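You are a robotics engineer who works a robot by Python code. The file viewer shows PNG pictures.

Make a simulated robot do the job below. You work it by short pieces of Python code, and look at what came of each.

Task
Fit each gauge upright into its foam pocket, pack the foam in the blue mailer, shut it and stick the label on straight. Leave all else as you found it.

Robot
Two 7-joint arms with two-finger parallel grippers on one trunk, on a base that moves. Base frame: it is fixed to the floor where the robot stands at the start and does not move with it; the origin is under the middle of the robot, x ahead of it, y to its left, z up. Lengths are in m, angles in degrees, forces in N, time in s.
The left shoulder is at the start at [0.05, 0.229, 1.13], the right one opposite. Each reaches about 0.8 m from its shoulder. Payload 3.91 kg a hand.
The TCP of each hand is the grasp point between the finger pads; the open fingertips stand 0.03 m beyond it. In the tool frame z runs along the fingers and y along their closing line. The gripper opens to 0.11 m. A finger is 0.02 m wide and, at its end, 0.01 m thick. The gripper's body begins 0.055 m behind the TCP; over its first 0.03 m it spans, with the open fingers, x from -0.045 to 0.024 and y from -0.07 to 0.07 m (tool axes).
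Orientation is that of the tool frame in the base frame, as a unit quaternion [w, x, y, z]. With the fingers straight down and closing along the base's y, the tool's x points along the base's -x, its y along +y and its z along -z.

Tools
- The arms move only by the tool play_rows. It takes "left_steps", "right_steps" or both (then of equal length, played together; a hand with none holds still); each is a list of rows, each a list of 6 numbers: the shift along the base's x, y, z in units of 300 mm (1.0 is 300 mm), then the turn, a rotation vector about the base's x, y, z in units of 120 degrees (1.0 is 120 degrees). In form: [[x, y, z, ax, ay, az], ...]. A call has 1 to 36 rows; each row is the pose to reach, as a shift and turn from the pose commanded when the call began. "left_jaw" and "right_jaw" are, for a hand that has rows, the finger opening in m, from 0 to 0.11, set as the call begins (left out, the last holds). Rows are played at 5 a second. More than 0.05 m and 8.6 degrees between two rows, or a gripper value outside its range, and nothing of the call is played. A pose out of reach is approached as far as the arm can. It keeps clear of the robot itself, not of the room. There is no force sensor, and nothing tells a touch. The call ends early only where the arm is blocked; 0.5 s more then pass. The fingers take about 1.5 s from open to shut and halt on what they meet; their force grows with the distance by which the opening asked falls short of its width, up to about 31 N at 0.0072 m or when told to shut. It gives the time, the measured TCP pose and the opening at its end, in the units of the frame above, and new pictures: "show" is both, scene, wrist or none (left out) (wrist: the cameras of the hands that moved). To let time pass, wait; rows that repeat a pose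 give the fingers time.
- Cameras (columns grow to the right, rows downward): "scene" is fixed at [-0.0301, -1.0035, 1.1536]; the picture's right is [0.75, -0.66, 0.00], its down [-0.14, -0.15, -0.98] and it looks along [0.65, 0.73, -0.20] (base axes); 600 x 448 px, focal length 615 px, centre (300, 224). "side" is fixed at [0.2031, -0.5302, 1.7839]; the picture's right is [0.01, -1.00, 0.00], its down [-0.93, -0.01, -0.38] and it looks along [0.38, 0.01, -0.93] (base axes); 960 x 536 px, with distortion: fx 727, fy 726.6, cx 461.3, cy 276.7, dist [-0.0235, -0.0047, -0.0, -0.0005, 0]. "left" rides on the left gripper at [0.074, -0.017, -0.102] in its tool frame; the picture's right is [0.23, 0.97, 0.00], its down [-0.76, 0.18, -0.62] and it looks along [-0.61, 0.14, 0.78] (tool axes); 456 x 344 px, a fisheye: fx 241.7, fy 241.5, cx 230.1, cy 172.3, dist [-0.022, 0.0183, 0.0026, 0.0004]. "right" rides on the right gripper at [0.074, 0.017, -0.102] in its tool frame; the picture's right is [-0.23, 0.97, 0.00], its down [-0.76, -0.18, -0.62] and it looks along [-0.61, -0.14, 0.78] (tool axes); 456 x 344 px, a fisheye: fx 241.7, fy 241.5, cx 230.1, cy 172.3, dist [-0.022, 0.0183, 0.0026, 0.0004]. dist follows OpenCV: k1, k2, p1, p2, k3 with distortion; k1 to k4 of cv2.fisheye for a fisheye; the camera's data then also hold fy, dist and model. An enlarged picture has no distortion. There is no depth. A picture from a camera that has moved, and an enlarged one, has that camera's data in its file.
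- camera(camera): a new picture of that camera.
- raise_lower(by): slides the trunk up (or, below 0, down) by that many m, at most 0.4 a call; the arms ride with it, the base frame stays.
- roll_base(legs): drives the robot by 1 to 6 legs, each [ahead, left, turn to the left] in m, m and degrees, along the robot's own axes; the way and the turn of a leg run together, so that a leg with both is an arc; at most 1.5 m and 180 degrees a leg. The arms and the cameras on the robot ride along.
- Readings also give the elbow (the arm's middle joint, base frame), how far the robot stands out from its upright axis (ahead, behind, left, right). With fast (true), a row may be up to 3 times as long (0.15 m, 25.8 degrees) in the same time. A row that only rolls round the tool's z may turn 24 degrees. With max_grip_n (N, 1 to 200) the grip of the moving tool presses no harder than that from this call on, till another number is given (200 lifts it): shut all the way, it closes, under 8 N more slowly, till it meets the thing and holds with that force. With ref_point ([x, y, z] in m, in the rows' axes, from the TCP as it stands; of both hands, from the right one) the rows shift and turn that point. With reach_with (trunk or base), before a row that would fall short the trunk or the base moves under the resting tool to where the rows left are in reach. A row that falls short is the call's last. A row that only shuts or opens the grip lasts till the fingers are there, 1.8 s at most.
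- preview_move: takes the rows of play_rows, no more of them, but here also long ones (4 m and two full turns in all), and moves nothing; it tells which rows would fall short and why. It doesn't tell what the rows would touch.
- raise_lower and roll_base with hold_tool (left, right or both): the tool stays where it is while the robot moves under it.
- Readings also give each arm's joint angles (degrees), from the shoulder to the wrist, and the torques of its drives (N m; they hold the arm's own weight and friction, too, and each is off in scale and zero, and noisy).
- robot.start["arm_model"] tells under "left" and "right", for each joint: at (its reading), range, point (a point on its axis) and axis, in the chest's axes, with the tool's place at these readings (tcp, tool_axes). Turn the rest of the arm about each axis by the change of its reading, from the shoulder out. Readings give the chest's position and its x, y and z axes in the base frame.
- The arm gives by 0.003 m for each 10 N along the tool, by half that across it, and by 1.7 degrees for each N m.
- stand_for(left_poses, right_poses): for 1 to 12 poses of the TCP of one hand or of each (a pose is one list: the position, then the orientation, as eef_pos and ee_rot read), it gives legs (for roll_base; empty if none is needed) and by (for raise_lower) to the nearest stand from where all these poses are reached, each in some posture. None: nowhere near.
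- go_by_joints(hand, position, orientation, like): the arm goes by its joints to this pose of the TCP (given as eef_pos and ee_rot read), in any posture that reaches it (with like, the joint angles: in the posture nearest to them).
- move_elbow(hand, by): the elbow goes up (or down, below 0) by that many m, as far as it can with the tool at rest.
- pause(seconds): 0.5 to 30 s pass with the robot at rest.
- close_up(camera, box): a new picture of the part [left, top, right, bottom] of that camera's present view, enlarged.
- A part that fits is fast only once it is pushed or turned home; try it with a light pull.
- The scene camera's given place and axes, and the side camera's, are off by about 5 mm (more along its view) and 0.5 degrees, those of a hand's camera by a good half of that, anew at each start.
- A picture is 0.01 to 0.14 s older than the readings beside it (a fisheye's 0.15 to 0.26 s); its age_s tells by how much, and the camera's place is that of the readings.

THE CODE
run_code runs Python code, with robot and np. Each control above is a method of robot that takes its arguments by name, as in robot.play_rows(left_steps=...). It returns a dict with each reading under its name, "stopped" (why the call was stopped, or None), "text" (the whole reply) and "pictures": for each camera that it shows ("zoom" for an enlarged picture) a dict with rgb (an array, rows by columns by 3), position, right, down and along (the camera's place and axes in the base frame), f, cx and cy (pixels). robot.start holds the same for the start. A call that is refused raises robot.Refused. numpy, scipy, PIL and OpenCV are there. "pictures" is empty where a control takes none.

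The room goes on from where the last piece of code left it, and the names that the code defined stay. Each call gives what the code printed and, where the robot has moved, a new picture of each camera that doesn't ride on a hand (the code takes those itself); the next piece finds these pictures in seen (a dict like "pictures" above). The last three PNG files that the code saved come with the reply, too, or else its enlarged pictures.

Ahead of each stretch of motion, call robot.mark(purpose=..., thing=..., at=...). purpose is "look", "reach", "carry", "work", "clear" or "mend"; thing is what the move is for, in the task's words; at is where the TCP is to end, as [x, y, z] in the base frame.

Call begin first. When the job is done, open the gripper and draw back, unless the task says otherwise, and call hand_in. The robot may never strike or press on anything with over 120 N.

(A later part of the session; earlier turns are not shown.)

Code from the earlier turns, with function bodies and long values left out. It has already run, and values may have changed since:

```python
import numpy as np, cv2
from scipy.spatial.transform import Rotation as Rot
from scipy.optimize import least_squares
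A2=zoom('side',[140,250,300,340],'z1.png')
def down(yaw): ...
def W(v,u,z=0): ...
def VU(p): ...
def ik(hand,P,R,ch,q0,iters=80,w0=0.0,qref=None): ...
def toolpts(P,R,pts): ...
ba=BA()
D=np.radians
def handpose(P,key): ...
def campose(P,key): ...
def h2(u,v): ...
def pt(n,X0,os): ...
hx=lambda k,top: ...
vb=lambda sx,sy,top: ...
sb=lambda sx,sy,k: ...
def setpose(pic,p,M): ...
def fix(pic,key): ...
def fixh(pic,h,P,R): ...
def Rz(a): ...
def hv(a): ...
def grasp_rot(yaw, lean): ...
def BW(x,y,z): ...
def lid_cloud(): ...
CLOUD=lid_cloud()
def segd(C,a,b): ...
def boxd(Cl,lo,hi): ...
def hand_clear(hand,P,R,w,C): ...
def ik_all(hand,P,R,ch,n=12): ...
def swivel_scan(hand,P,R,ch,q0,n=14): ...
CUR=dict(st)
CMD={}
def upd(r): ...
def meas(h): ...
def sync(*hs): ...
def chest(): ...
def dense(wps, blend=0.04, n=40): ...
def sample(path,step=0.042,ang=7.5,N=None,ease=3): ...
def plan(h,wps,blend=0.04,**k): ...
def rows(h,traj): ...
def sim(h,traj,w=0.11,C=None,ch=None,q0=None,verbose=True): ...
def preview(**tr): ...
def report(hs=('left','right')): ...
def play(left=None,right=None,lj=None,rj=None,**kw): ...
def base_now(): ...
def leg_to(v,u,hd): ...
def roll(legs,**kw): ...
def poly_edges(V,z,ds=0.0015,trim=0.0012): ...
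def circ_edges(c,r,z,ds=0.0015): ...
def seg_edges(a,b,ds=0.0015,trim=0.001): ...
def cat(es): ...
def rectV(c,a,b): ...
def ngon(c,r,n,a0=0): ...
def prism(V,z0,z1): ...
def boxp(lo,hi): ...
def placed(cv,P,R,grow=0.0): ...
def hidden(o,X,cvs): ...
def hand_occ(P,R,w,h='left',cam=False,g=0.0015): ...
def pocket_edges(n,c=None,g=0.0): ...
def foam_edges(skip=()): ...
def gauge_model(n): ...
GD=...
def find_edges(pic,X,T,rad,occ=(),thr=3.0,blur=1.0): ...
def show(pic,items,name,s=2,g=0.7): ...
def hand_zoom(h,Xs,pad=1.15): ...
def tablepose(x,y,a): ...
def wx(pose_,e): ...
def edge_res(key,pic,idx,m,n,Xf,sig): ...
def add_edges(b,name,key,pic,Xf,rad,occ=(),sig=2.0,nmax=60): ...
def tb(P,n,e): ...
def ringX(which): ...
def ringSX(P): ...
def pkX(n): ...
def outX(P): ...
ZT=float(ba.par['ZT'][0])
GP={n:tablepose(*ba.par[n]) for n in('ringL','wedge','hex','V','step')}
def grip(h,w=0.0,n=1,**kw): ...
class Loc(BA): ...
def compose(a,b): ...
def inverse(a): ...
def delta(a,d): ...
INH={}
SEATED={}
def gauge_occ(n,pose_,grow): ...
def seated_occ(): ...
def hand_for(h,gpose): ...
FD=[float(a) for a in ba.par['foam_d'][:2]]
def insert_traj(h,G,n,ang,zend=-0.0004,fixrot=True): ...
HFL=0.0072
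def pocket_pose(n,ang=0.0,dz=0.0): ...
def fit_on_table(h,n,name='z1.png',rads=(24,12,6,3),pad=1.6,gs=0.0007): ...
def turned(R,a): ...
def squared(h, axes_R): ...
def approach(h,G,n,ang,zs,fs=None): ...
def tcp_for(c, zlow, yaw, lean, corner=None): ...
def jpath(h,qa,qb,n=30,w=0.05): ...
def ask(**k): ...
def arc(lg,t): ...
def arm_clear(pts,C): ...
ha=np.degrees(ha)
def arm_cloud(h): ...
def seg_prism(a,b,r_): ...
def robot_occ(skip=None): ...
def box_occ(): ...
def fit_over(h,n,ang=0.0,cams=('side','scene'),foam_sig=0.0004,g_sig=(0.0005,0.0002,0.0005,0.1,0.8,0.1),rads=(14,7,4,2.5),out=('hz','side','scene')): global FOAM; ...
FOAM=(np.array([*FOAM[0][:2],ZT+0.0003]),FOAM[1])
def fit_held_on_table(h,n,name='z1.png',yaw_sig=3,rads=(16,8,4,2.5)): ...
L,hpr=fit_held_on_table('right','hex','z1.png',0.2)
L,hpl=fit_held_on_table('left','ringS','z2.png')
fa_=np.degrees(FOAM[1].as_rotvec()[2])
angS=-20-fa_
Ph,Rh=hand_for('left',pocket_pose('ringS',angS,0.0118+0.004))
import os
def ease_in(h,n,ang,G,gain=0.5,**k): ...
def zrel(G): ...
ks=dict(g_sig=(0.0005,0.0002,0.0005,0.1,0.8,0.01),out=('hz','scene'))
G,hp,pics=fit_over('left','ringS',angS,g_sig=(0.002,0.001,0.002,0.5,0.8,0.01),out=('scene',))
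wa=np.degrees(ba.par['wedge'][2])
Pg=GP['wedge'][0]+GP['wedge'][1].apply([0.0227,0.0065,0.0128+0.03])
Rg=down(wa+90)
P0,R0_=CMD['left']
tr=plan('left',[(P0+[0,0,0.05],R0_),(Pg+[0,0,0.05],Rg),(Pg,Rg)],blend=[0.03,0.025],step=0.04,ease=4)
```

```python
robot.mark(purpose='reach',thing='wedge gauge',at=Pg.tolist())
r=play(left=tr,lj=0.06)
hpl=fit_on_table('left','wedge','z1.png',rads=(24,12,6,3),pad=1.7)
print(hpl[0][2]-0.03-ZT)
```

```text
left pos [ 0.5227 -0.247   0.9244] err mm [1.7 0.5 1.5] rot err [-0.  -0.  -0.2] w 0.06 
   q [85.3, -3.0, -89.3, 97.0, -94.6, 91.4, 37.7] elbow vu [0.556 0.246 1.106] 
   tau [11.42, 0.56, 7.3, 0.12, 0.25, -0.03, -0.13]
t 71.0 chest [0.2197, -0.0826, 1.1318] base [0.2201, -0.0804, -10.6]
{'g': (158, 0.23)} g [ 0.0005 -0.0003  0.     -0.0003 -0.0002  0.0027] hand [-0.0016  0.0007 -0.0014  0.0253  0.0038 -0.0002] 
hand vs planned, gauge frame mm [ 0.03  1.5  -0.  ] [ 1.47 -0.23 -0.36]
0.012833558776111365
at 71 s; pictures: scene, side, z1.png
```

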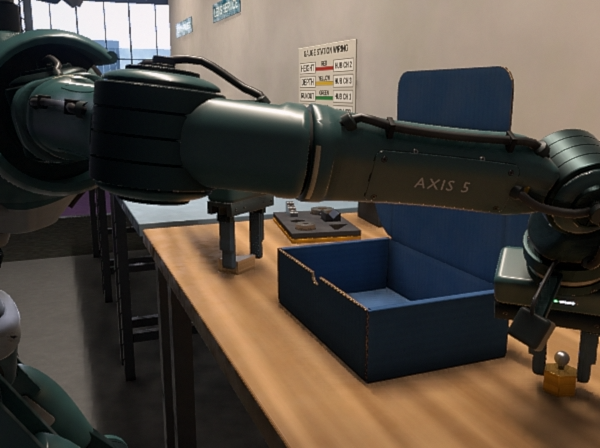

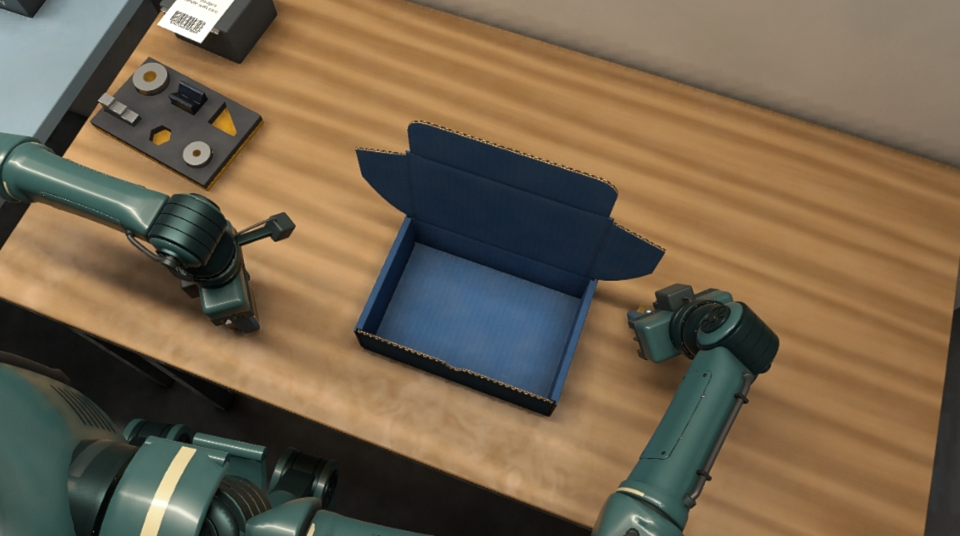

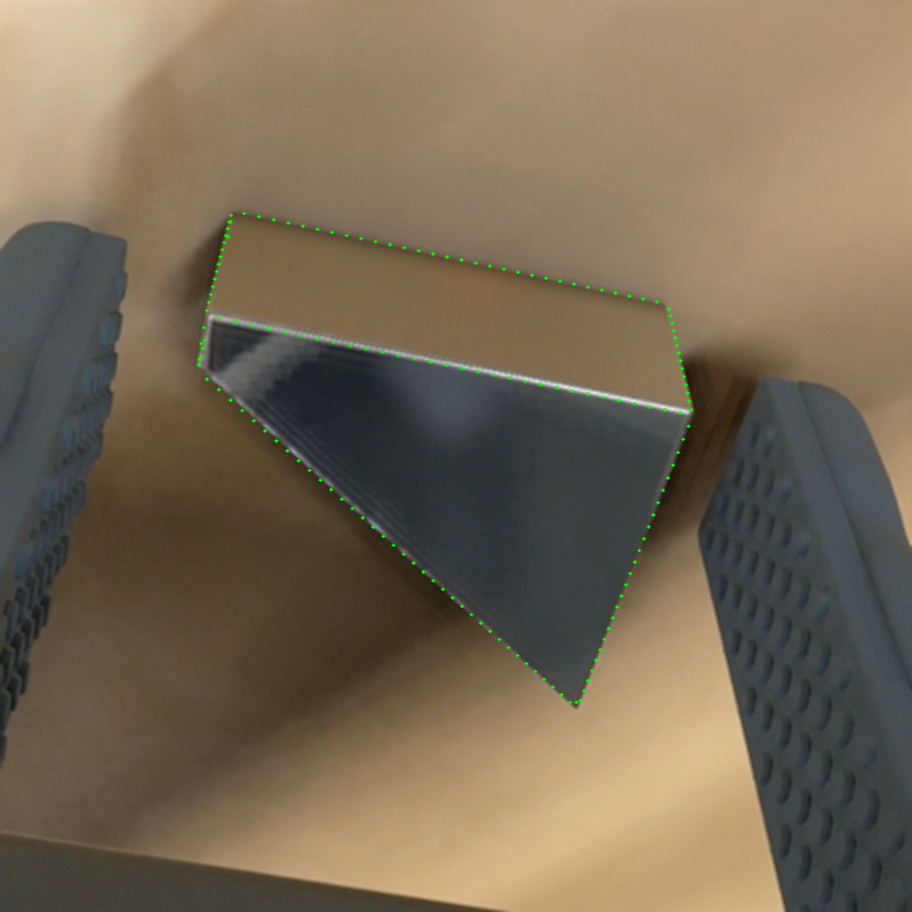

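```python
def _solve(s):
    names=list(s.par); off=np.r_[0,np.cumsum([len(s.par[n]) for n in names])]
    un=lambda x:{n:x[off[i]:off[i+1]] for i,n in enumerate(names)}
    rob=lambda e: np.sign(e)*np.sqrt(2*(np.sqrt(1+e*e)-1))
    def f(x):
        P={**s.fixed,**un(x),'_c':{}}
        return np.concatenate([rob(np.ravel(r(P))) for _,r in s.res]+[(P[n]-m)/g for n,(m,g) in s.prior.items()])
    sol=least_squares(f,np.concatenate([s.par[n] for n in names]),x_scale=1e-3)
    s.par=un(sol.x); s.sd=un(np.sqrt(np.diag(np.linalg.pinv(sol.jac.T@sol.jac))))
Loc.solve=_solve
# refine the wedge's size with the hand and side pictures while it still stands free
L=Loc(); key=L.hand('left'); g0=tablepose(*ba.par['wedge']); d0=np.array(GD['wedge']); e0=gauge_model('wedge')[0]
Js=[]
for i in range(4):
    d=d0.copy(); d[i]+=1e-6; GD['wedge']=tuple(d); Js.append((gauge_model('wedge')[0][0]-e0[0])/1e-6)
GD['wedge']=tuple(d0)
L.add('g',np.zeros(6),[.001,.001,.0003,1e-4,1e-4,D(1)]); L.add('d',np.zeros(4),0.0006)
Xf=lambda P: wx(delta(g0,P['g']),(e0[0]+sum(J*x for J,x in zip(Js,P['d'])),e0[1])); pic=hand_zoom('left',Xf(L.P())[0],1.7)
for rad in (16,8,4,2.5):
    P=L.P(); oc=gauge_occ('wedge',delta(g0,P['g']),-0.0008)
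    L.edges('h',key,pic,Xf,rad,hand_occ(*handpose(P,key),0.06)+oc,2,200); L.edges('s','side',A2,Xf,3,oc,2,200); L.solve()
print(L.par,L.rms()); GD['wedge']=tuple(d0+L.par['d']); GP['wedge']=delta(g0,L.par['g']); print(GD['wedge'],handpose(L.P(),key)[0][2]-0.03-ZT)
r=grip('left',0.0)
L,hpl=fit_held_on_table('left','wedge','z1.png',1.0)
print(np.degrees((INH['left'][1]).as_euler('zyx')), hpl[0][2]-0.03-ZT)
```

```text
{'h_curleft': array([-0.0022,  0.0011, -0.0002,  0.0029,  0.0029, -0.0004]), 'g': array([-0.0002, -0.0002, -0.    , -0.    , -0.    ,  0.0031]), 'd': array([ 0.0002,  0.0001,  0.0011, -0.0007])} {'h': (168, 0.24), 's': (195, 0.23)}
(np.float64(0.04562160667620802), np.float64(0.03825924851778707), np.float64(0.022533783951553657), np.float64(0.004956270734736907)) 0.014053438980913269
left pos [ 0.5226 -0.2469  0.9245] err mm [1.6 0.6 1.6] rot err [-0.  -0.  -0.2] w 0.0455 
   q [85.3, -3.0, -89.3, 97.0, -94.6, 91.4, 37.7] elbow vu [0.556 0.246 1.106] 
   tau [11.62, 0.15, 7.09, 0.04, 0.3, 0.03, -0.05]
t 72.1 chest [0.2197, -0.0826, 1.1318] base [0.2201, -0.0804, -10.6]
{'g': (125, 0.18)} g [ 0.0021 -0.0009  0.0001 -0.0007 -0.0002 -0.0011] hand [-0.0005  0.0002 -0.0014  0.0017  0.0005 -0.0001] in hand [0.0087 0.0224 0.043 ]
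[ 90.3156  -0.1446 180.    ] 0.012993776889996922
at 72 s; pictures: scene, side, z1.png
```

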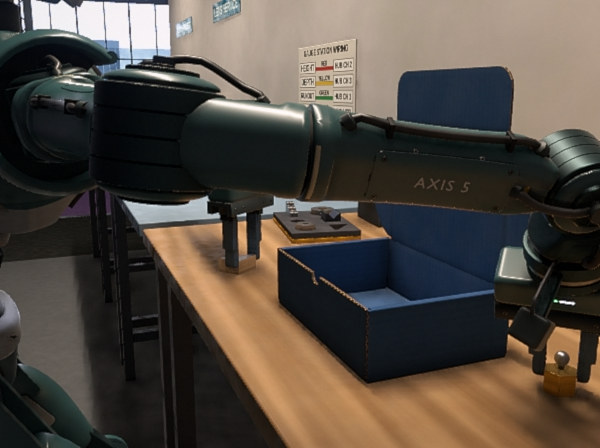

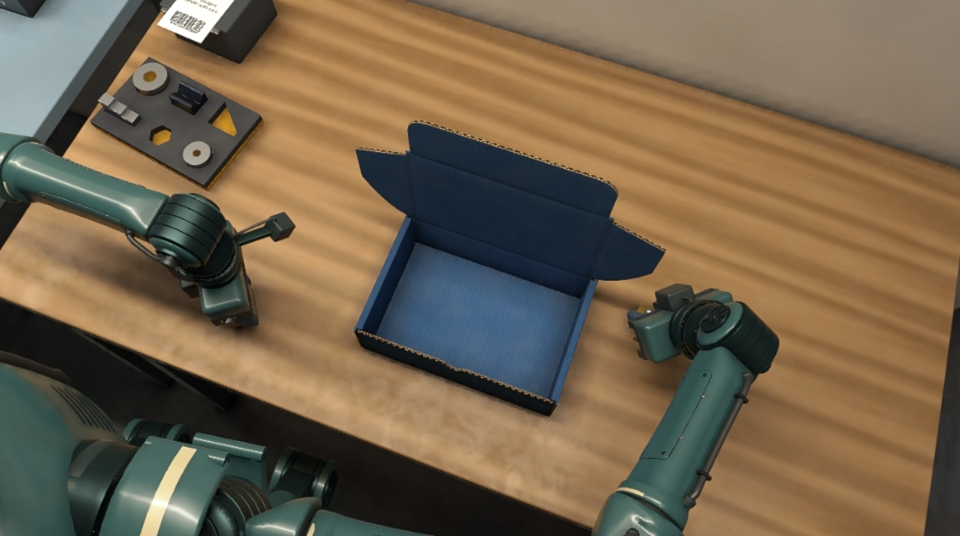

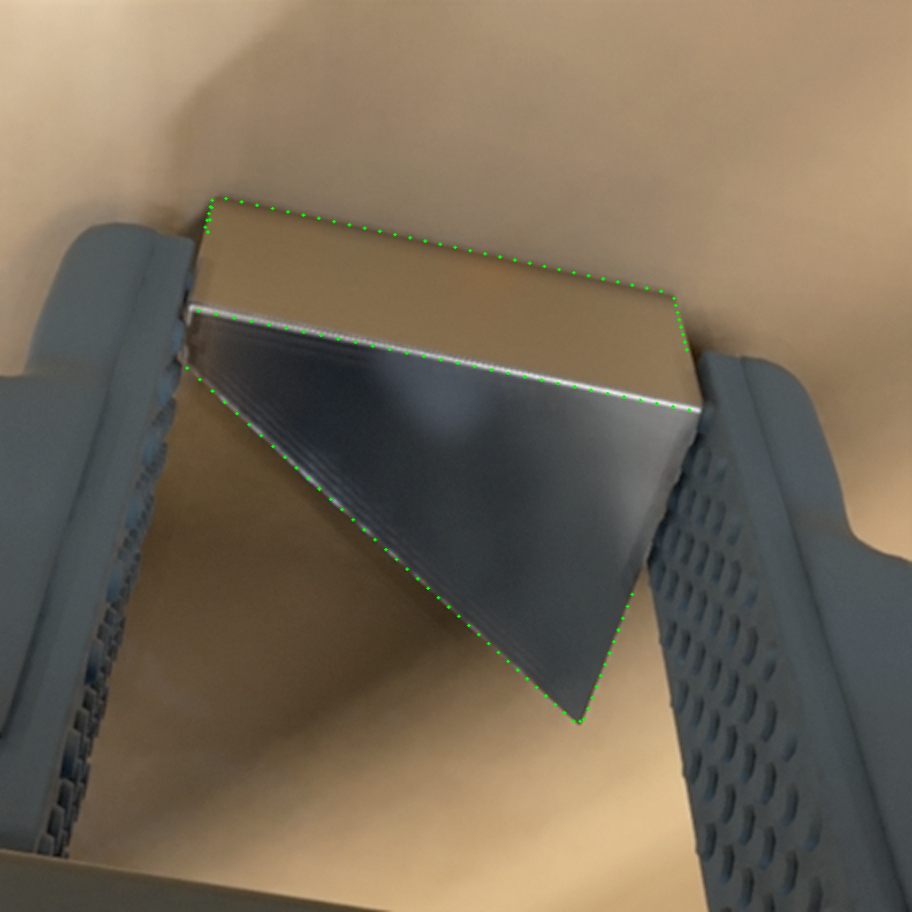

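```python
GD['wedge']=(0.0456,0.0383,0.0221,0.0052)
Ph,Rh=hand_for('left',pocket_pose('wedge',-90,0.0118+0.004)); P0,R0_=CMD['left']
tr=plan('left',[(P0+[0,0,0.055],Rz(-8)*R0_),(Ph+[0,0,0.045],Rh),(Ph,Rh)],blend=[0.035,0.02],step=0.035,ang=8.2,ease=4); sim('left',tr,0.046); pv=preview(left=tr)
robot.mark(purpose='carry',thing='wedge gauge',at=(Ph-[0,0,0.016]).tolist())
assert 'every row' in pv['text']
r=play(left=tr)
kw_=dict(g_sig=(0.0005,0.0002,0.0005,0.1,2.0,0.3),out=('hz','side','scene'))
G,hp,pics=fit_over('left','wedge',-90,rads=(20,10,5,2.5),**kw_)
```

```text
left 22 rows; ik err 0.0001 {'fing': (0.129, 0), 'body': (0.118, 0), 'neck': (0.141, 6), 'cam': (0.083, 0), 'upper': (0.401, 1), 'fore': (0.162, 0), 'wrist': (0.135, 0), 'elbow': (0.387, 2)} 
  qmin [  86.   -3.  -88.   48.  -94.   92. -152.] qmax [ 93.   5. -83.  97. -89.  97.  37.] end [  89.    1.  -86.   48.  -94.   92. -152.] elbow [0.556 0.265 1.127]
preview: every row is in reach
left pos [ 0.7921 -0.1792  0.9466] err mm [ 0.8 -0.   0. ] rot err [-0.1  -0.07 -0.03] w 0.0455 
   q [89.0, 1.1, -86.4, 48.5, -93.2, 91.7, -151.9] elbow vu [0.555 0.266 1.129] 
   tau [17.48, 1.13, 5.82, 0.02, 0.31, 0.07, -0.05]
t 76.9 chest [0.2198, -0.0826, 1.1318] base [0.2201, -0.0804, -10.6]
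{'ghz': (48, 1.17), 'fhz': (51, 0.33), 'fhw': (142, 0.17), 'gside': (61, 0.21), 'fside': (140, 0.23), 'gscene': (113, 0.38), 'fscene': (150, 0.52)}
hand d [-0.0008 -0.0006  0.0017 -0.0005 -0.0067 -0.0024] true-cmd mm [ 0.07 -0.56  1.76] 
G d [ 0.0004  0.0001  0.0014 -0.0009  0.0116  0.0007] [0.0091 0.0225 0.0443] 
F d [ 0.     -0.0001 -0.      0.     -0.     -0.0007]
gauge in foam: off mm [ 0.27 -0.15 16.14] rot [-0.21  0.17 -0.16]
at 77 s; pictures: scene, side, z1.png, z2.png, z3.png
```

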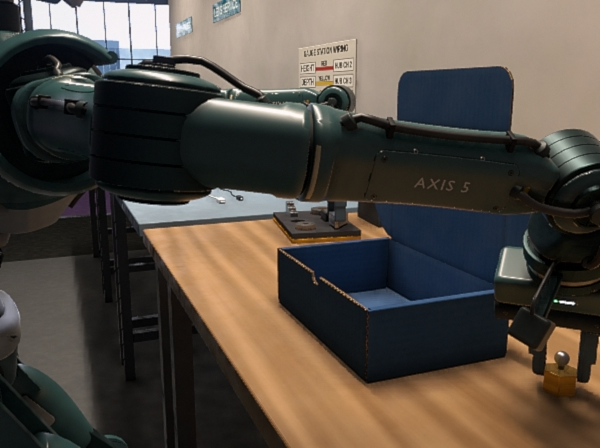

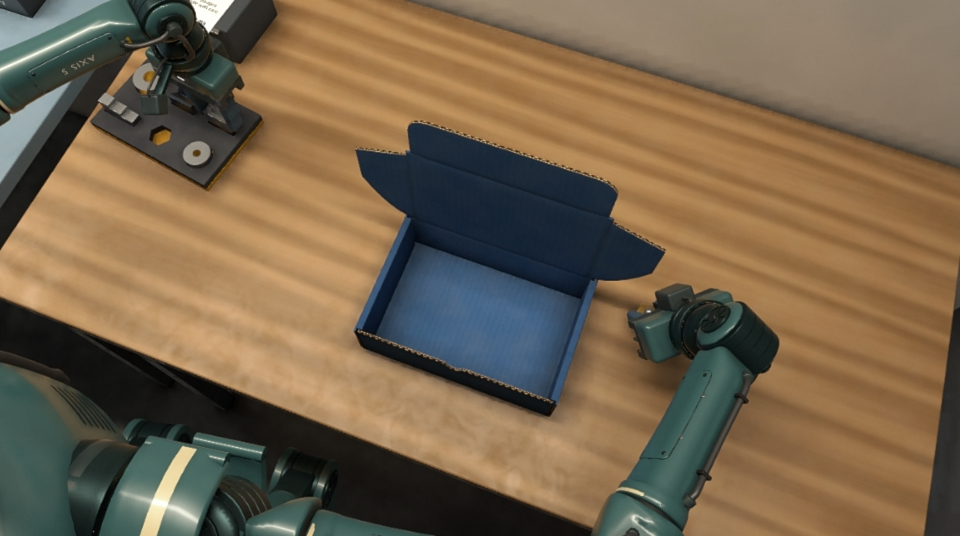

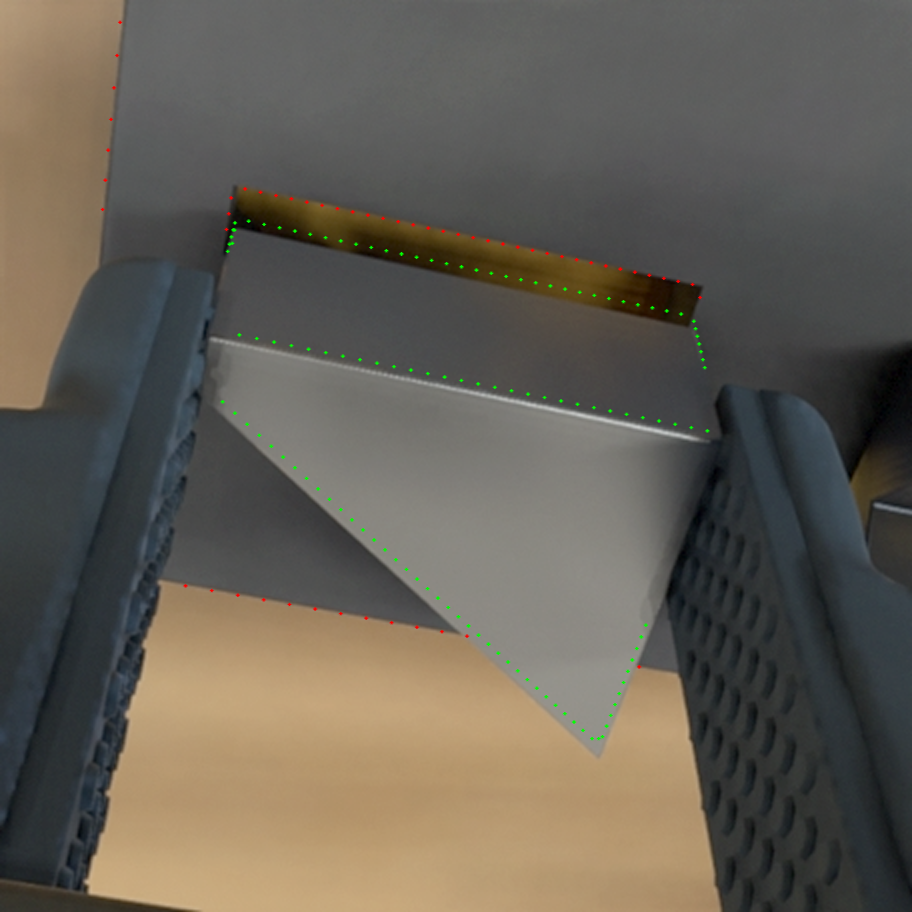

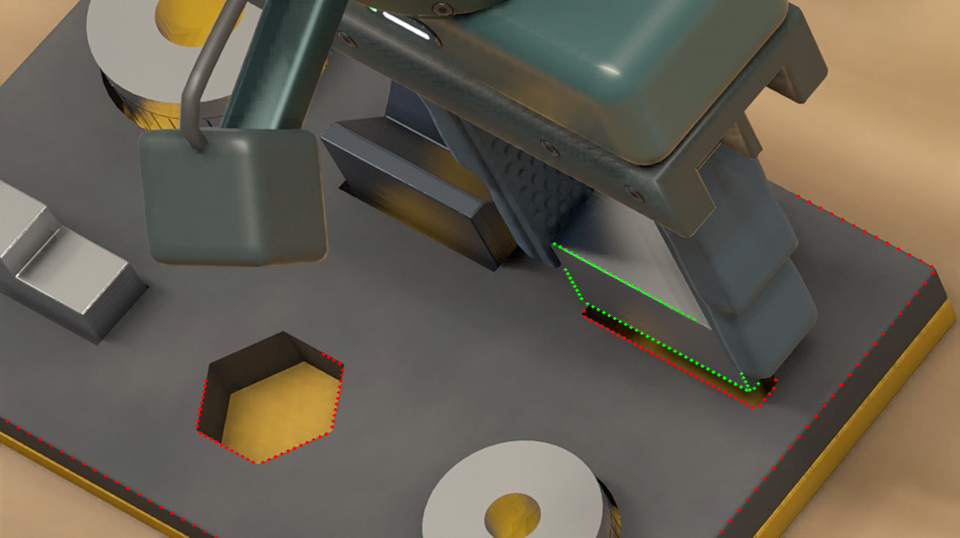

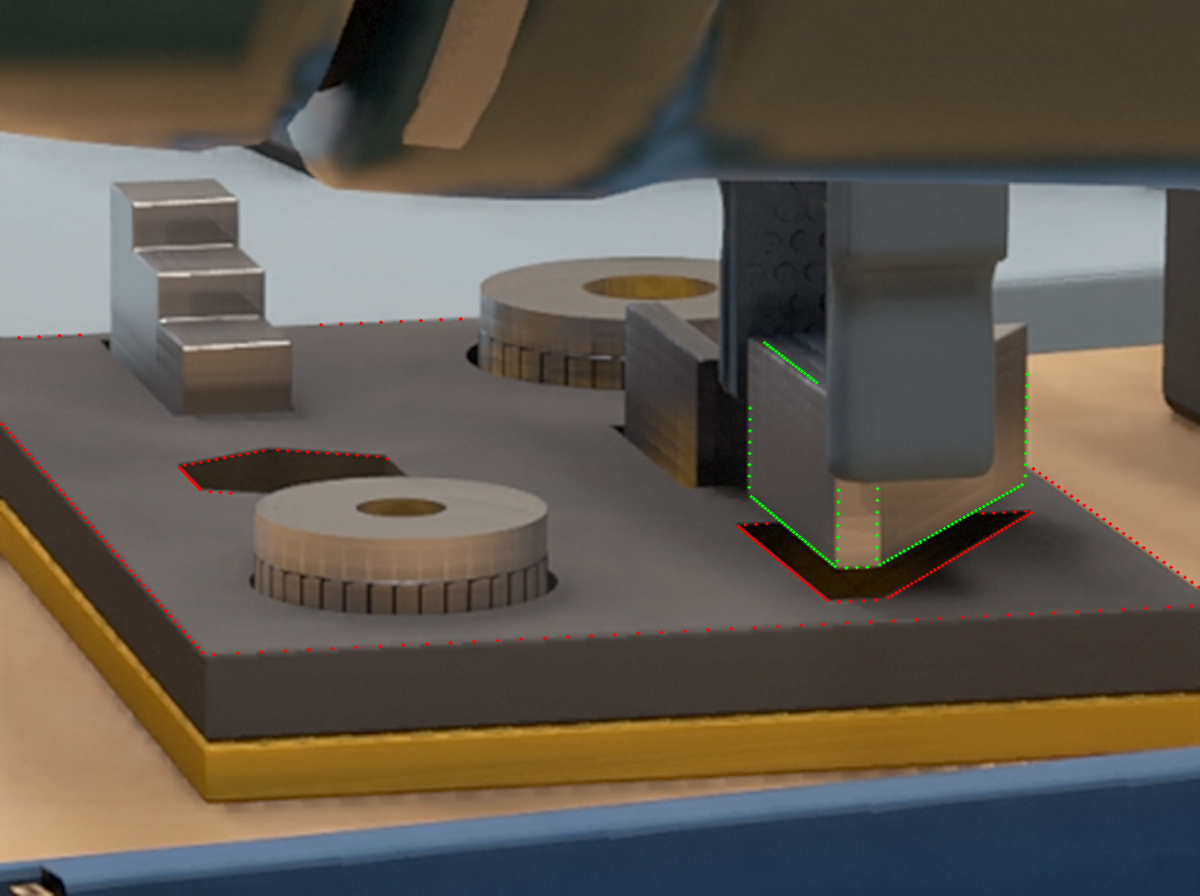

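```python
INH['left']=(np.array([0.0087,0.0224,0.043]),Rot.from_rotvec([0,-0.0116,0])*INH['left'][1])
G,hp,pics=fit_over('left','wedge',-90,rads=(12,10,8,5,2.5),g_sig=(0.0003,0.0002,0.0003,0.1,1.0,0.3),out=())
G=ease_in('left','wedge',-90,G,0.5,g_sig=(0.0003,0.0002,0.0003,0.1,1.0,0.3),rads=(14,10,7,4,2.5),out=('hz','scene'))
```

```text
{'ghz': (47, 1.04), 'fhz': (51, 0.41), 'fhw': (141, 0.17), 'gside': (61, 0.13), 'fside': (139, 0.23), 'gscene': (112, 0.4), 'fscene': (150, 0.52)}
hand d [-0.0007 -0.0006  0.0015  0.0003 -0.0069 -0.0019] true-cmd mm [ 0.12 -0.62  1.6 ] 
G d [ 0.0005  0.0001  0.0011 -0.0013  0.0129  0.0013] [0.0092 0.0225 0.0441] 
F d [-0. -0. -0.  0. -0. -0.]
gauge in foam: off mm [ 0.27 -0.2  16.27] rot [-0.3   0.29 -0.21]
[[-0.07, 0.3, -2.39], [-0.07, 0.3, -3.99], [-0.07, 0.3, -5.39], [-0.07, 0.3, -6.99], [-0.07, 0.3, -8.69]]
left pos [ 0.791  -0.1785  0.9374] err mm [-0.2  0.4 -0.5] rot err [ 0.13  0.1  -0.13] w 0.0455 
   q [88.2, 1.2, -86.8, 48.7, -93.5, 91.0, -151.8] elbow vu [0.558 0.266 1.122] 
   tau [17.13, 0.83, 5.73, -0.3, 0.23, -0.05, -0.03]
t 78.2 chest [0.2198, -0.0826, 1.1318] base [0.2201, -0.0804, -10.6]
{'ghz': (65, 0.52), 'fhz': (42, 0.23), 'fhw': (109, 0.21), 'gside': (29, 0.54), 'fside': (125, 0.18), 'gscene': (42, 0.44), 'fscene': (150, 0.46)}
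hand d [-0.0002 -0.0006  0.0018 -0.0019 -0.0046 -0.001 ] true-cmd mm [-0.39 -0.15  1.3 ] 
G d [-0.0005 -0.0006 -0.0001 -0.0005 -0.0073 -0.0013] [0.0087 0.0219 0.044 ] 
F d [-0.      0.     -0.      0.     -0.     -0.0006]
gauge in foam: off mm [-0.24 -0.56  7.29] rot [-0.04  0.11 -0.05]
at 78 s; pictures: scene, side, z1.png, z2.png
```

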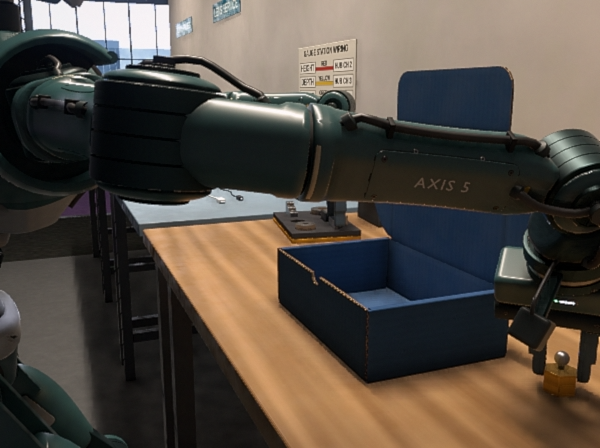

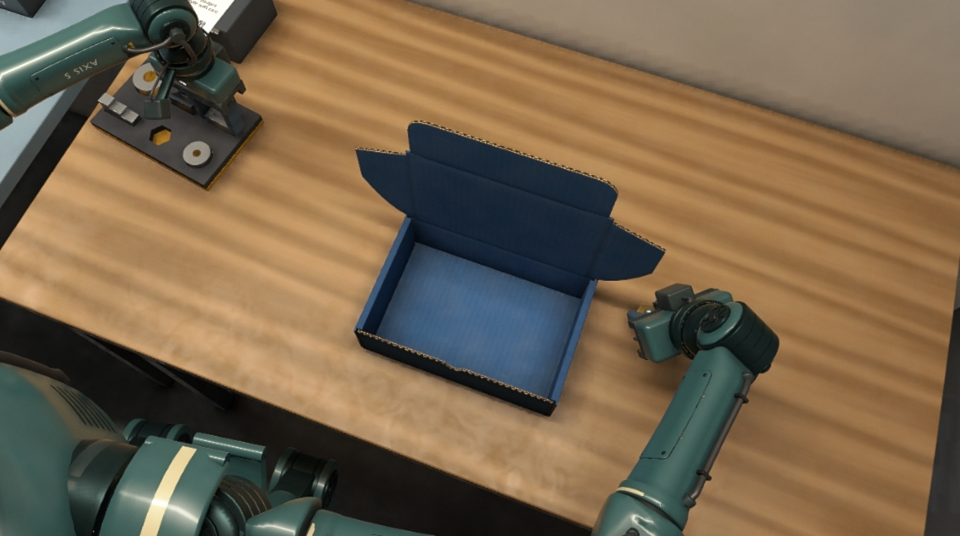

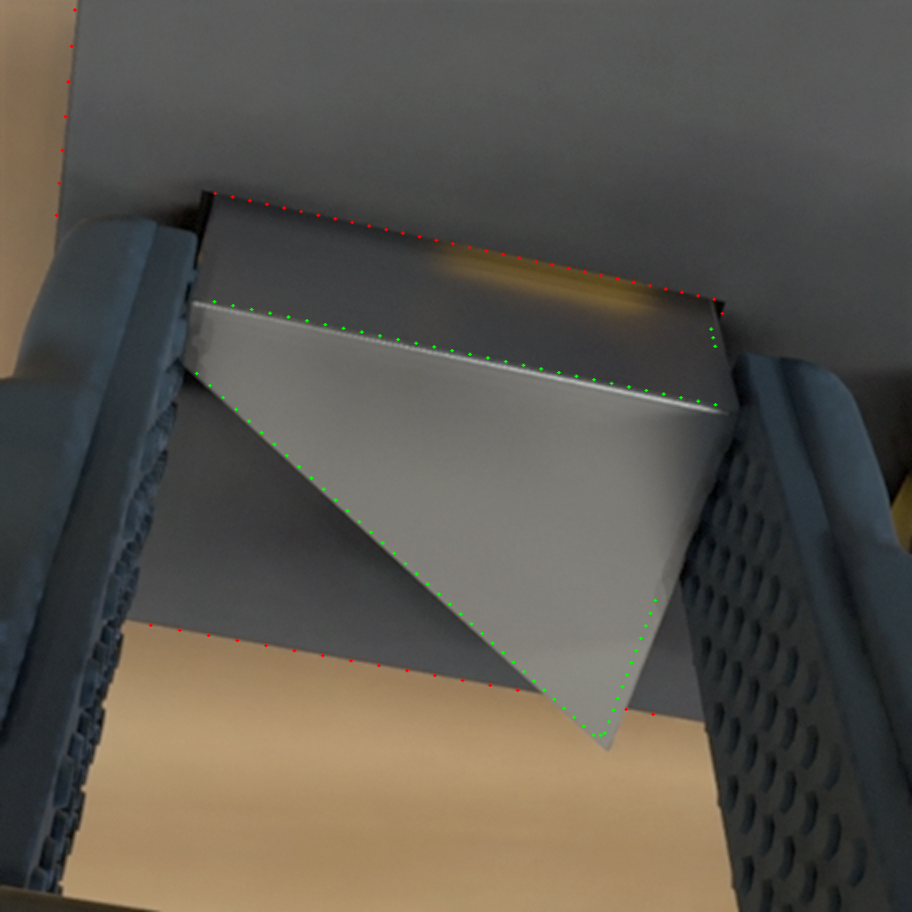

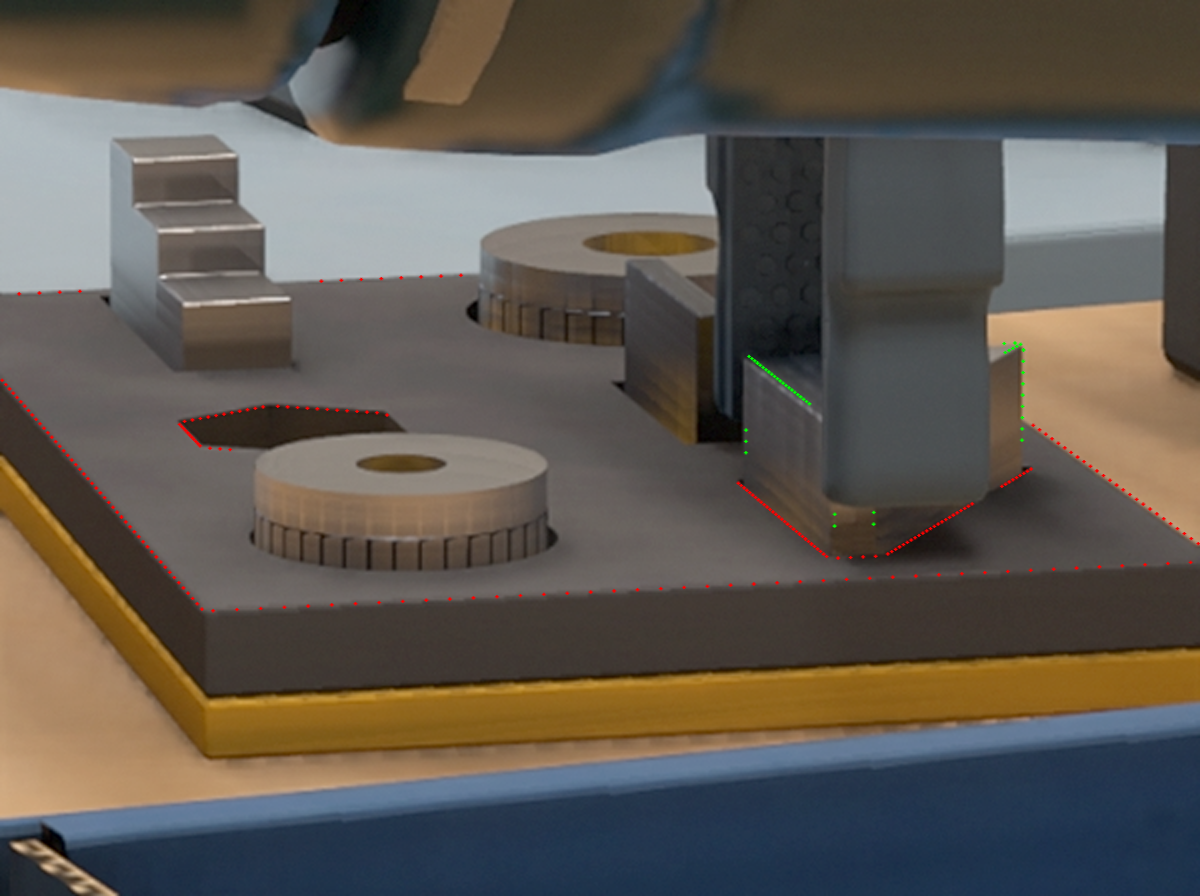

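```python
tr=approach('left',G,'wedge',-90,[0.005,0.002,0.0],[0.4,0.5,0.5]); r=play(left=tr)
robot.mark(purpose='clear',thing='wedge gauge',at=(CMD['left'][0]+[0,0,0.05]).tolist())
r=grip('left',0.053)
G,hp,pics=fit_over('left','wedge',-90,g_sig=(0.001,0.001,0.001,0.5,1.0,0.5),rads=(14,10,7,4,2.5),out=('side','scene')); SEATED['wedge']=compose(inverse(FOAM),G)
WG=0.04; LEAN=10
def end_pose(h,F,gap=0.0,ztip=0.003,xc=0.006):
    # hand whose inner finger's back stands 'gap' off the foam's end
    s=1 if h=='left' else -1; Rl=grasp_rot(0,LEAN)
    tipc=np.array([xc+0.0012,s*(FD[1]/2+gap+0.010+WG/2),ztip+0.01*np.sin(D(LEAN))])
    return compose(F,(tipc-Rl.apply([0,0,0.03]),Rl))
for lean in (10,15):
    LEAN=lean
    Pe,Re=end_pose('left',FOAM,0.008); P0,R0_=CMD['left']
    tr=plan('left',[(P0+[0,0,0.075],R0_),(Pe+[0,0,0.085],Re),(Pe,Re)],blend=[0.03,0.03]); sim('left',tr,WG); preview(left=tr)
    Pe,Re=end_pose('right',FOAM,0.008); print([ (qq.round(0),VU(p_[3]).round(2),round(min(arm_clear(p_,CLOUD).values()),3)) for qq,p_ in [ik('right',Pe,Re,chest(),[90,0,-92,60,99,-75,30])[::2]]])
```

```text
left pos [ 0.7913 -0.1791  0.9307] err mm [-0.2 -0.4  0.1] rot err [ 0.27 -0.05 -0.05] w 0.0455 
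   q [87.6, 1.2, -87.1, 48.6, -93.8, 90.3, -151.8] elbow vu [0.554 0.265 1.119] 
   tau [16.35, 0.02, 5.59, -0.39, 0.21, -0.03, -0.08]
t 79.1 chest [0.2197, -0.0826, 1.1318] base [0.2201, -0.0804, -10.6]
left pos [ 0.7913 -0.1791  0.9307] err mm [-0.2 -0.4  0.1] rot err [ 0.27 -0.05 -0.05] w 0.0535 
   q [87.6, 1.2, -87.1, 48.6, -93.8, 90.3, -151.8] elbow vu [0.554 0.265 1.119] 
   tau [16.47, 0.35, 5.33, 0.11, 0.3, 0.05, -0.04]
t 79.7 chest [0.2197, -0.0826, 1.1318] base [0.2201, -0.0804, -10.6]
{'ghz': (110, 0.14), 'fhz': (57, 0.09), 'fhw': (114, 0.1), 'gside': (42, 0.12), 'fside': (105, 0.13), 'gscene': (44, 0.58), 'fscene': (150, 0.5)}
hand d [-0.0003 -0.     -0.     -0.0005 -0.0019 -0.0005] true-cmd mm [-0.45 -0.46  0.11] 
G d [-0.0003  0.0007 -0.0009 -0.0038 -0.0156 -0.0009] [0.0084 0.0225 0.0432] 
F d [ 0.      0.     -0.      0.     -0.      0.0006]
gauge in foam: off mm [ 0.12  0.17 -0.25] rot [0.76 0.45 0.11]
left 11 rows; ik err 0.0002 {'fing': (0.234, 1), 'body': (0.219, 0), 'neck': (0.23, 0), 'cam': (0.233, 0), 'upper': (0.425, 0), 'fore': (0.237, 0), 'wrist': (0.206, 0), 'elbow': (0.41, 1)} 
  qmin [  85.    1.  -87.   48.  -97.   80. -167.] qmax [  94.   30.  -83.   62.  -91.   96. -152.] end [  85.   30.  -85.   62.  -97.   80. -167.] elbow [0.499 0.41  1.107]
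preview: every row is in reach
[(array([  96.,   16., -104.,   82.,   88.,  -77.,   85.]), array([ 0.63, -0.24,  1.16]), np.float64(0.053))]
left 11 rows; ik err 0.0002 {'fing': (0.234, 1), 'body': (0.219, 0), 'neck': (0.23, 0), 'cam': (0.233, 0), 'upper': (0.425, 0), 'fore': (0.237, 0), 'wrist': (0.206, 0), 'elbow': (0.41, 1)} 
  qmin [  84.    1.  -87.   48. -100.   75. -164.] qmax [  94.   34.  -83.   69.  -91.   96. -152.] end [  84.   34.  -85.   69. -100.   75. -164.] elbow [0.486 0.427 1.104]
preview: every row is in reach
[(array([  97.,   17., -106.,   86.,   83.,  -76.,   90.]), array([ 0.63, -0.24,  1.16]), np.float64(0.052))]
at 80 s; pictures: scene, side, z1.png, z2.png
```

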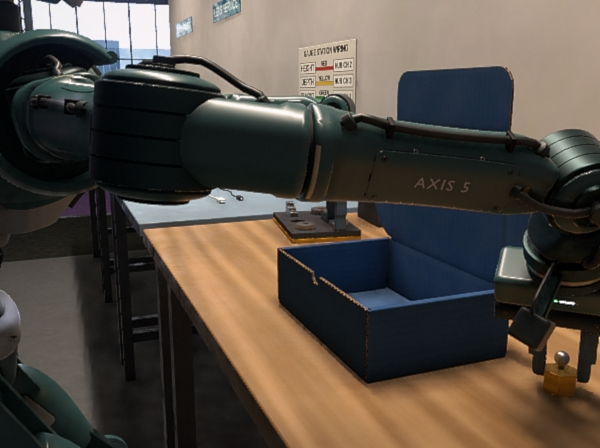

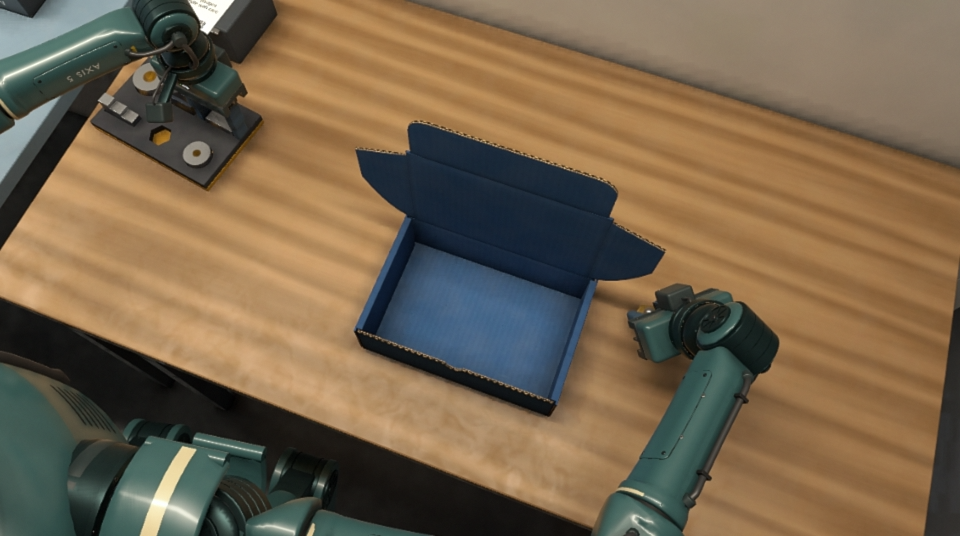

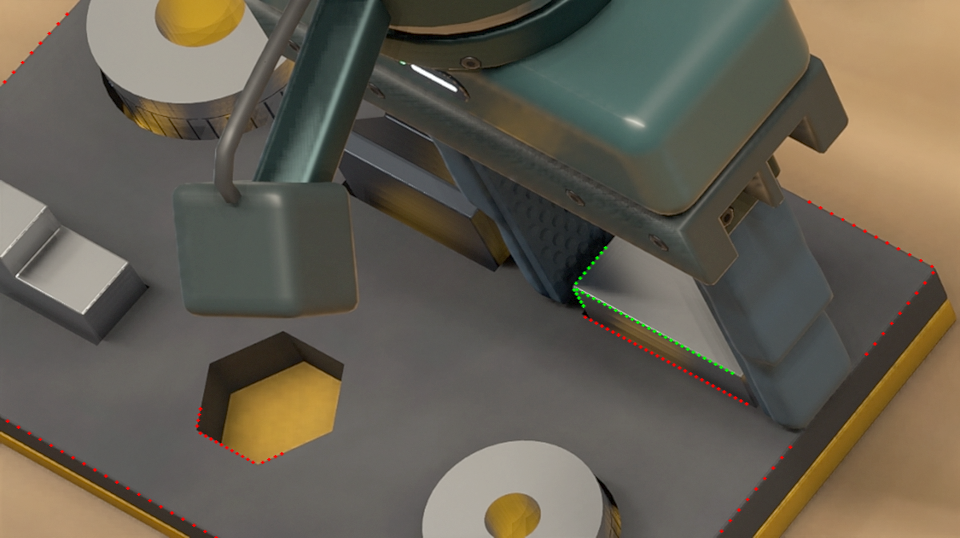

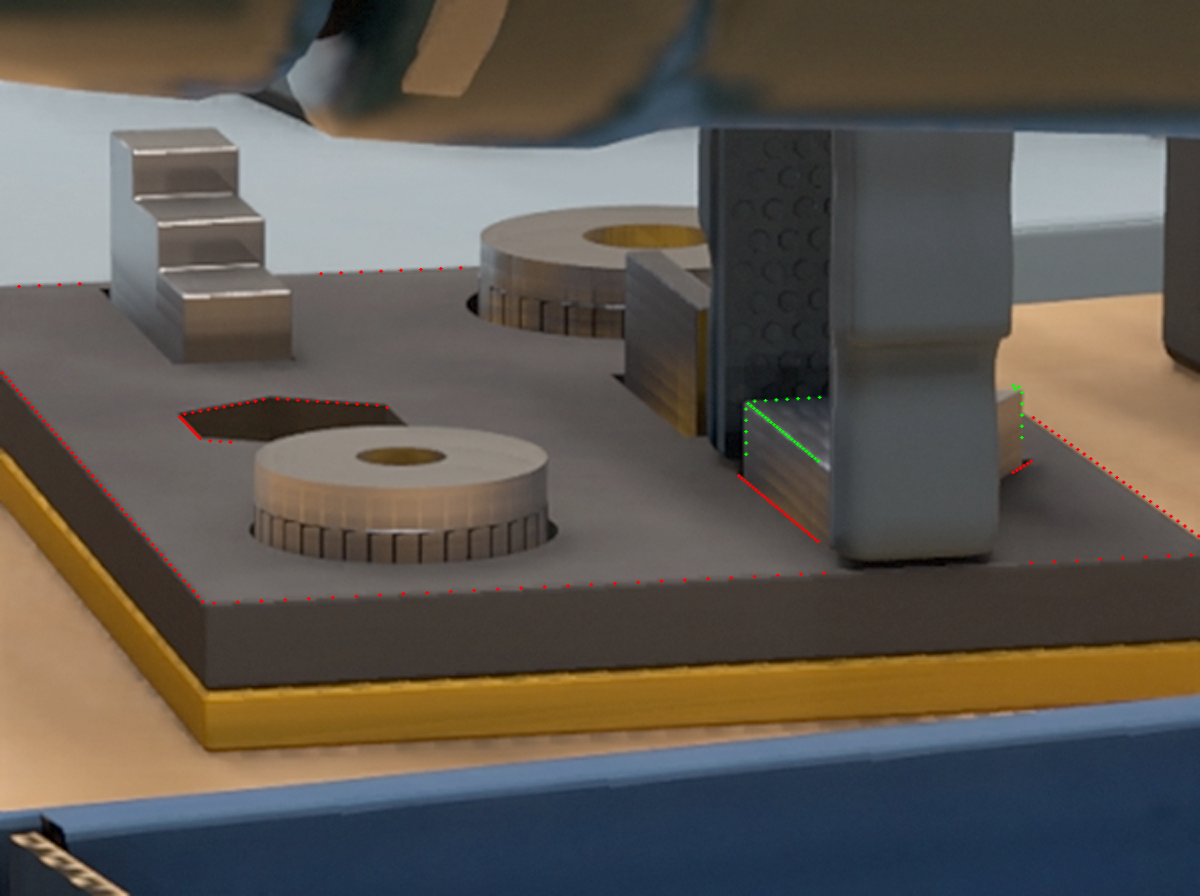

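```python
LEAN=12
Pe,Re=end_pose('left',FOAM,0.008); P0,R0_=CMD['left']
tr_l=plan('left',[(P0+[0,0,0.075],R0_),(Pe+[0,0,0.085],Re),(Pe,Re)],blend=[0.03,0.03],step=0.035); sim('left',tr_l,WG)
Ph,Rh=hand_for('right',pocket_pose('hex',150,0.0118+0.004)); P0,R0_=CMD['right']; back=R0_.apply([0,0,-1])
wr=[(P0+[0,0,0.03]+0.02*back,R0_),(W(0.60,-0.60,1.03),R0_),(W(0.575,-0.40,1.04),R0_),(W(0.63,-0.10,1.03),Rz(-18)*Rh),(W(0.73,0.06,1.01),Rz(-5)*Rh),(Ph+[0,0,0.05],Rh),(Ph,Rh)]
tr_r=plan('right',wr,blend=[0.025,0.08,0.1,0.07,0.05,0.025],step=0.042,ease=4); sim('right',tr_r,0.03)
tr_l+=[tr_l[-1]]*(len(tr_r)-len(tr_l)); pv=preview(left=tr_l,right=tr_r)
print(min(np.linalg.norm(a[0]-b[0]) for a,b in zip(tr_l,tr_r)))
assert 'every row' in pv['text']
robot.mark(purpose='carry',thing='hex gauge',at=(Ph-[0,0,0.016]).tolist())
r=play(left=tr_l,right=tr_r,lj=0.053)
kh=dict(g_sig=(0.0006,0.0003,0.0006,0.1,1.5,0.2),out=('hz','side','scene'))
G,hp,pics=fit_over('right','hex',150,rads=(20,12,7,4,2.5),**kh)
```

```text
left 12 rows; ik err 0.0001 {'fing': (0.234, 1), 'body': (0.219, 0), 'neck': (0.23, 1), 'cam': (0.233, 0), 'upper': (0.425, 0), 'fore': (0.236, 0), 'wrist': (0.206, 0), 'elbow': (0.41, 1)} 
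  qmin [  84.    1.  -87.   48.  -98.   78. -166.] qmax [  94.   32.  -83.   65.  -91.   96. -152.] end [  84.   32.  -85.   65.  -98.   78. -166.] elbow [0.494 0.418 1.106]
right 27 rows; ik err 0.0001 {'fing': (0.047, 14), 'body': (0.018, 1), 'neck': (0.045, 0), 'cam': (0.075, 0), 'upper': (0.066, 23), 'fore': (0.058, 21), 'wrist': (0.054, 0), 'elbow': (0.052, 23)} 
  qmin [  91.    9. -108.   70.   95.  -94.  -61.] qmax [112. 119. -88. 138. 116. -57.  16.] end [ 91.   9. -96.  72.  98. -57. -10.] elbow [ 0.63  -0.2    1.138]
preview: every row is in reach
0.15606025040539856
left pos [0.871  0.0186 0.9138] err mm [-0.6  1.4 -1.2] rot err [ 0.11  0.22 -0.01] w 0.0535 
   q [83.8, 32.1, -85.4, 65.3, -98.3, 77.6, -165.5] elbow vu [0.492 0.42  1.109] 
   tau [16.47, 0.72, 6.74, -0.07, 0.3, -0.09, -0.07]
right pos [ 0.7705 -0.098   0.9441] err mm [ 1.6 -1.6 -1.1] rot err [0.09 0.06 0.07] w 0.0271 
   q [91.1, 9.1, -96.2, 72.0, 97.8, -56.7, -10.1] elbow vu [ 0.63  -0.203  1.14 ] 
   tau [17.05, -0.76, 6.81, -0.36, 0.16, 0.48, -0.23]
t 85.5 chest [0.2208, -0.0825, 1.1346] base [0.2201, -0.0804, -10.6]
{'ghz': (61, 0.19), 'fhz': (34, 0.38), 'fhw': (73, 0.71), 'gside': (20, 0.24), 'fside': (48, 0.08), 'gscene': (58, 0.4), 'fscene': (101, 0.34)}
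hand d [-0.0009  0.0008  0.0006  0.0052  0.0022 -0.003 ] true-cmd mm [ 0.75 -0.77 -0.5 ] 
G d [-0.0007 -0.0007  0.0029 -0.0011  0.011  -0.0006] [ 0.0126 -0.0002  0.043 ] 
F d [-0.0001 -0.0001 -0.      0.     -0.      0.    ]
gauge in foam: off mm [ 1.46  2.   13.11] rot [ 0.53 -0.15 -0.05]
at 86 s; pictures: scene, side, z1.png, z2.png, z3.png
```

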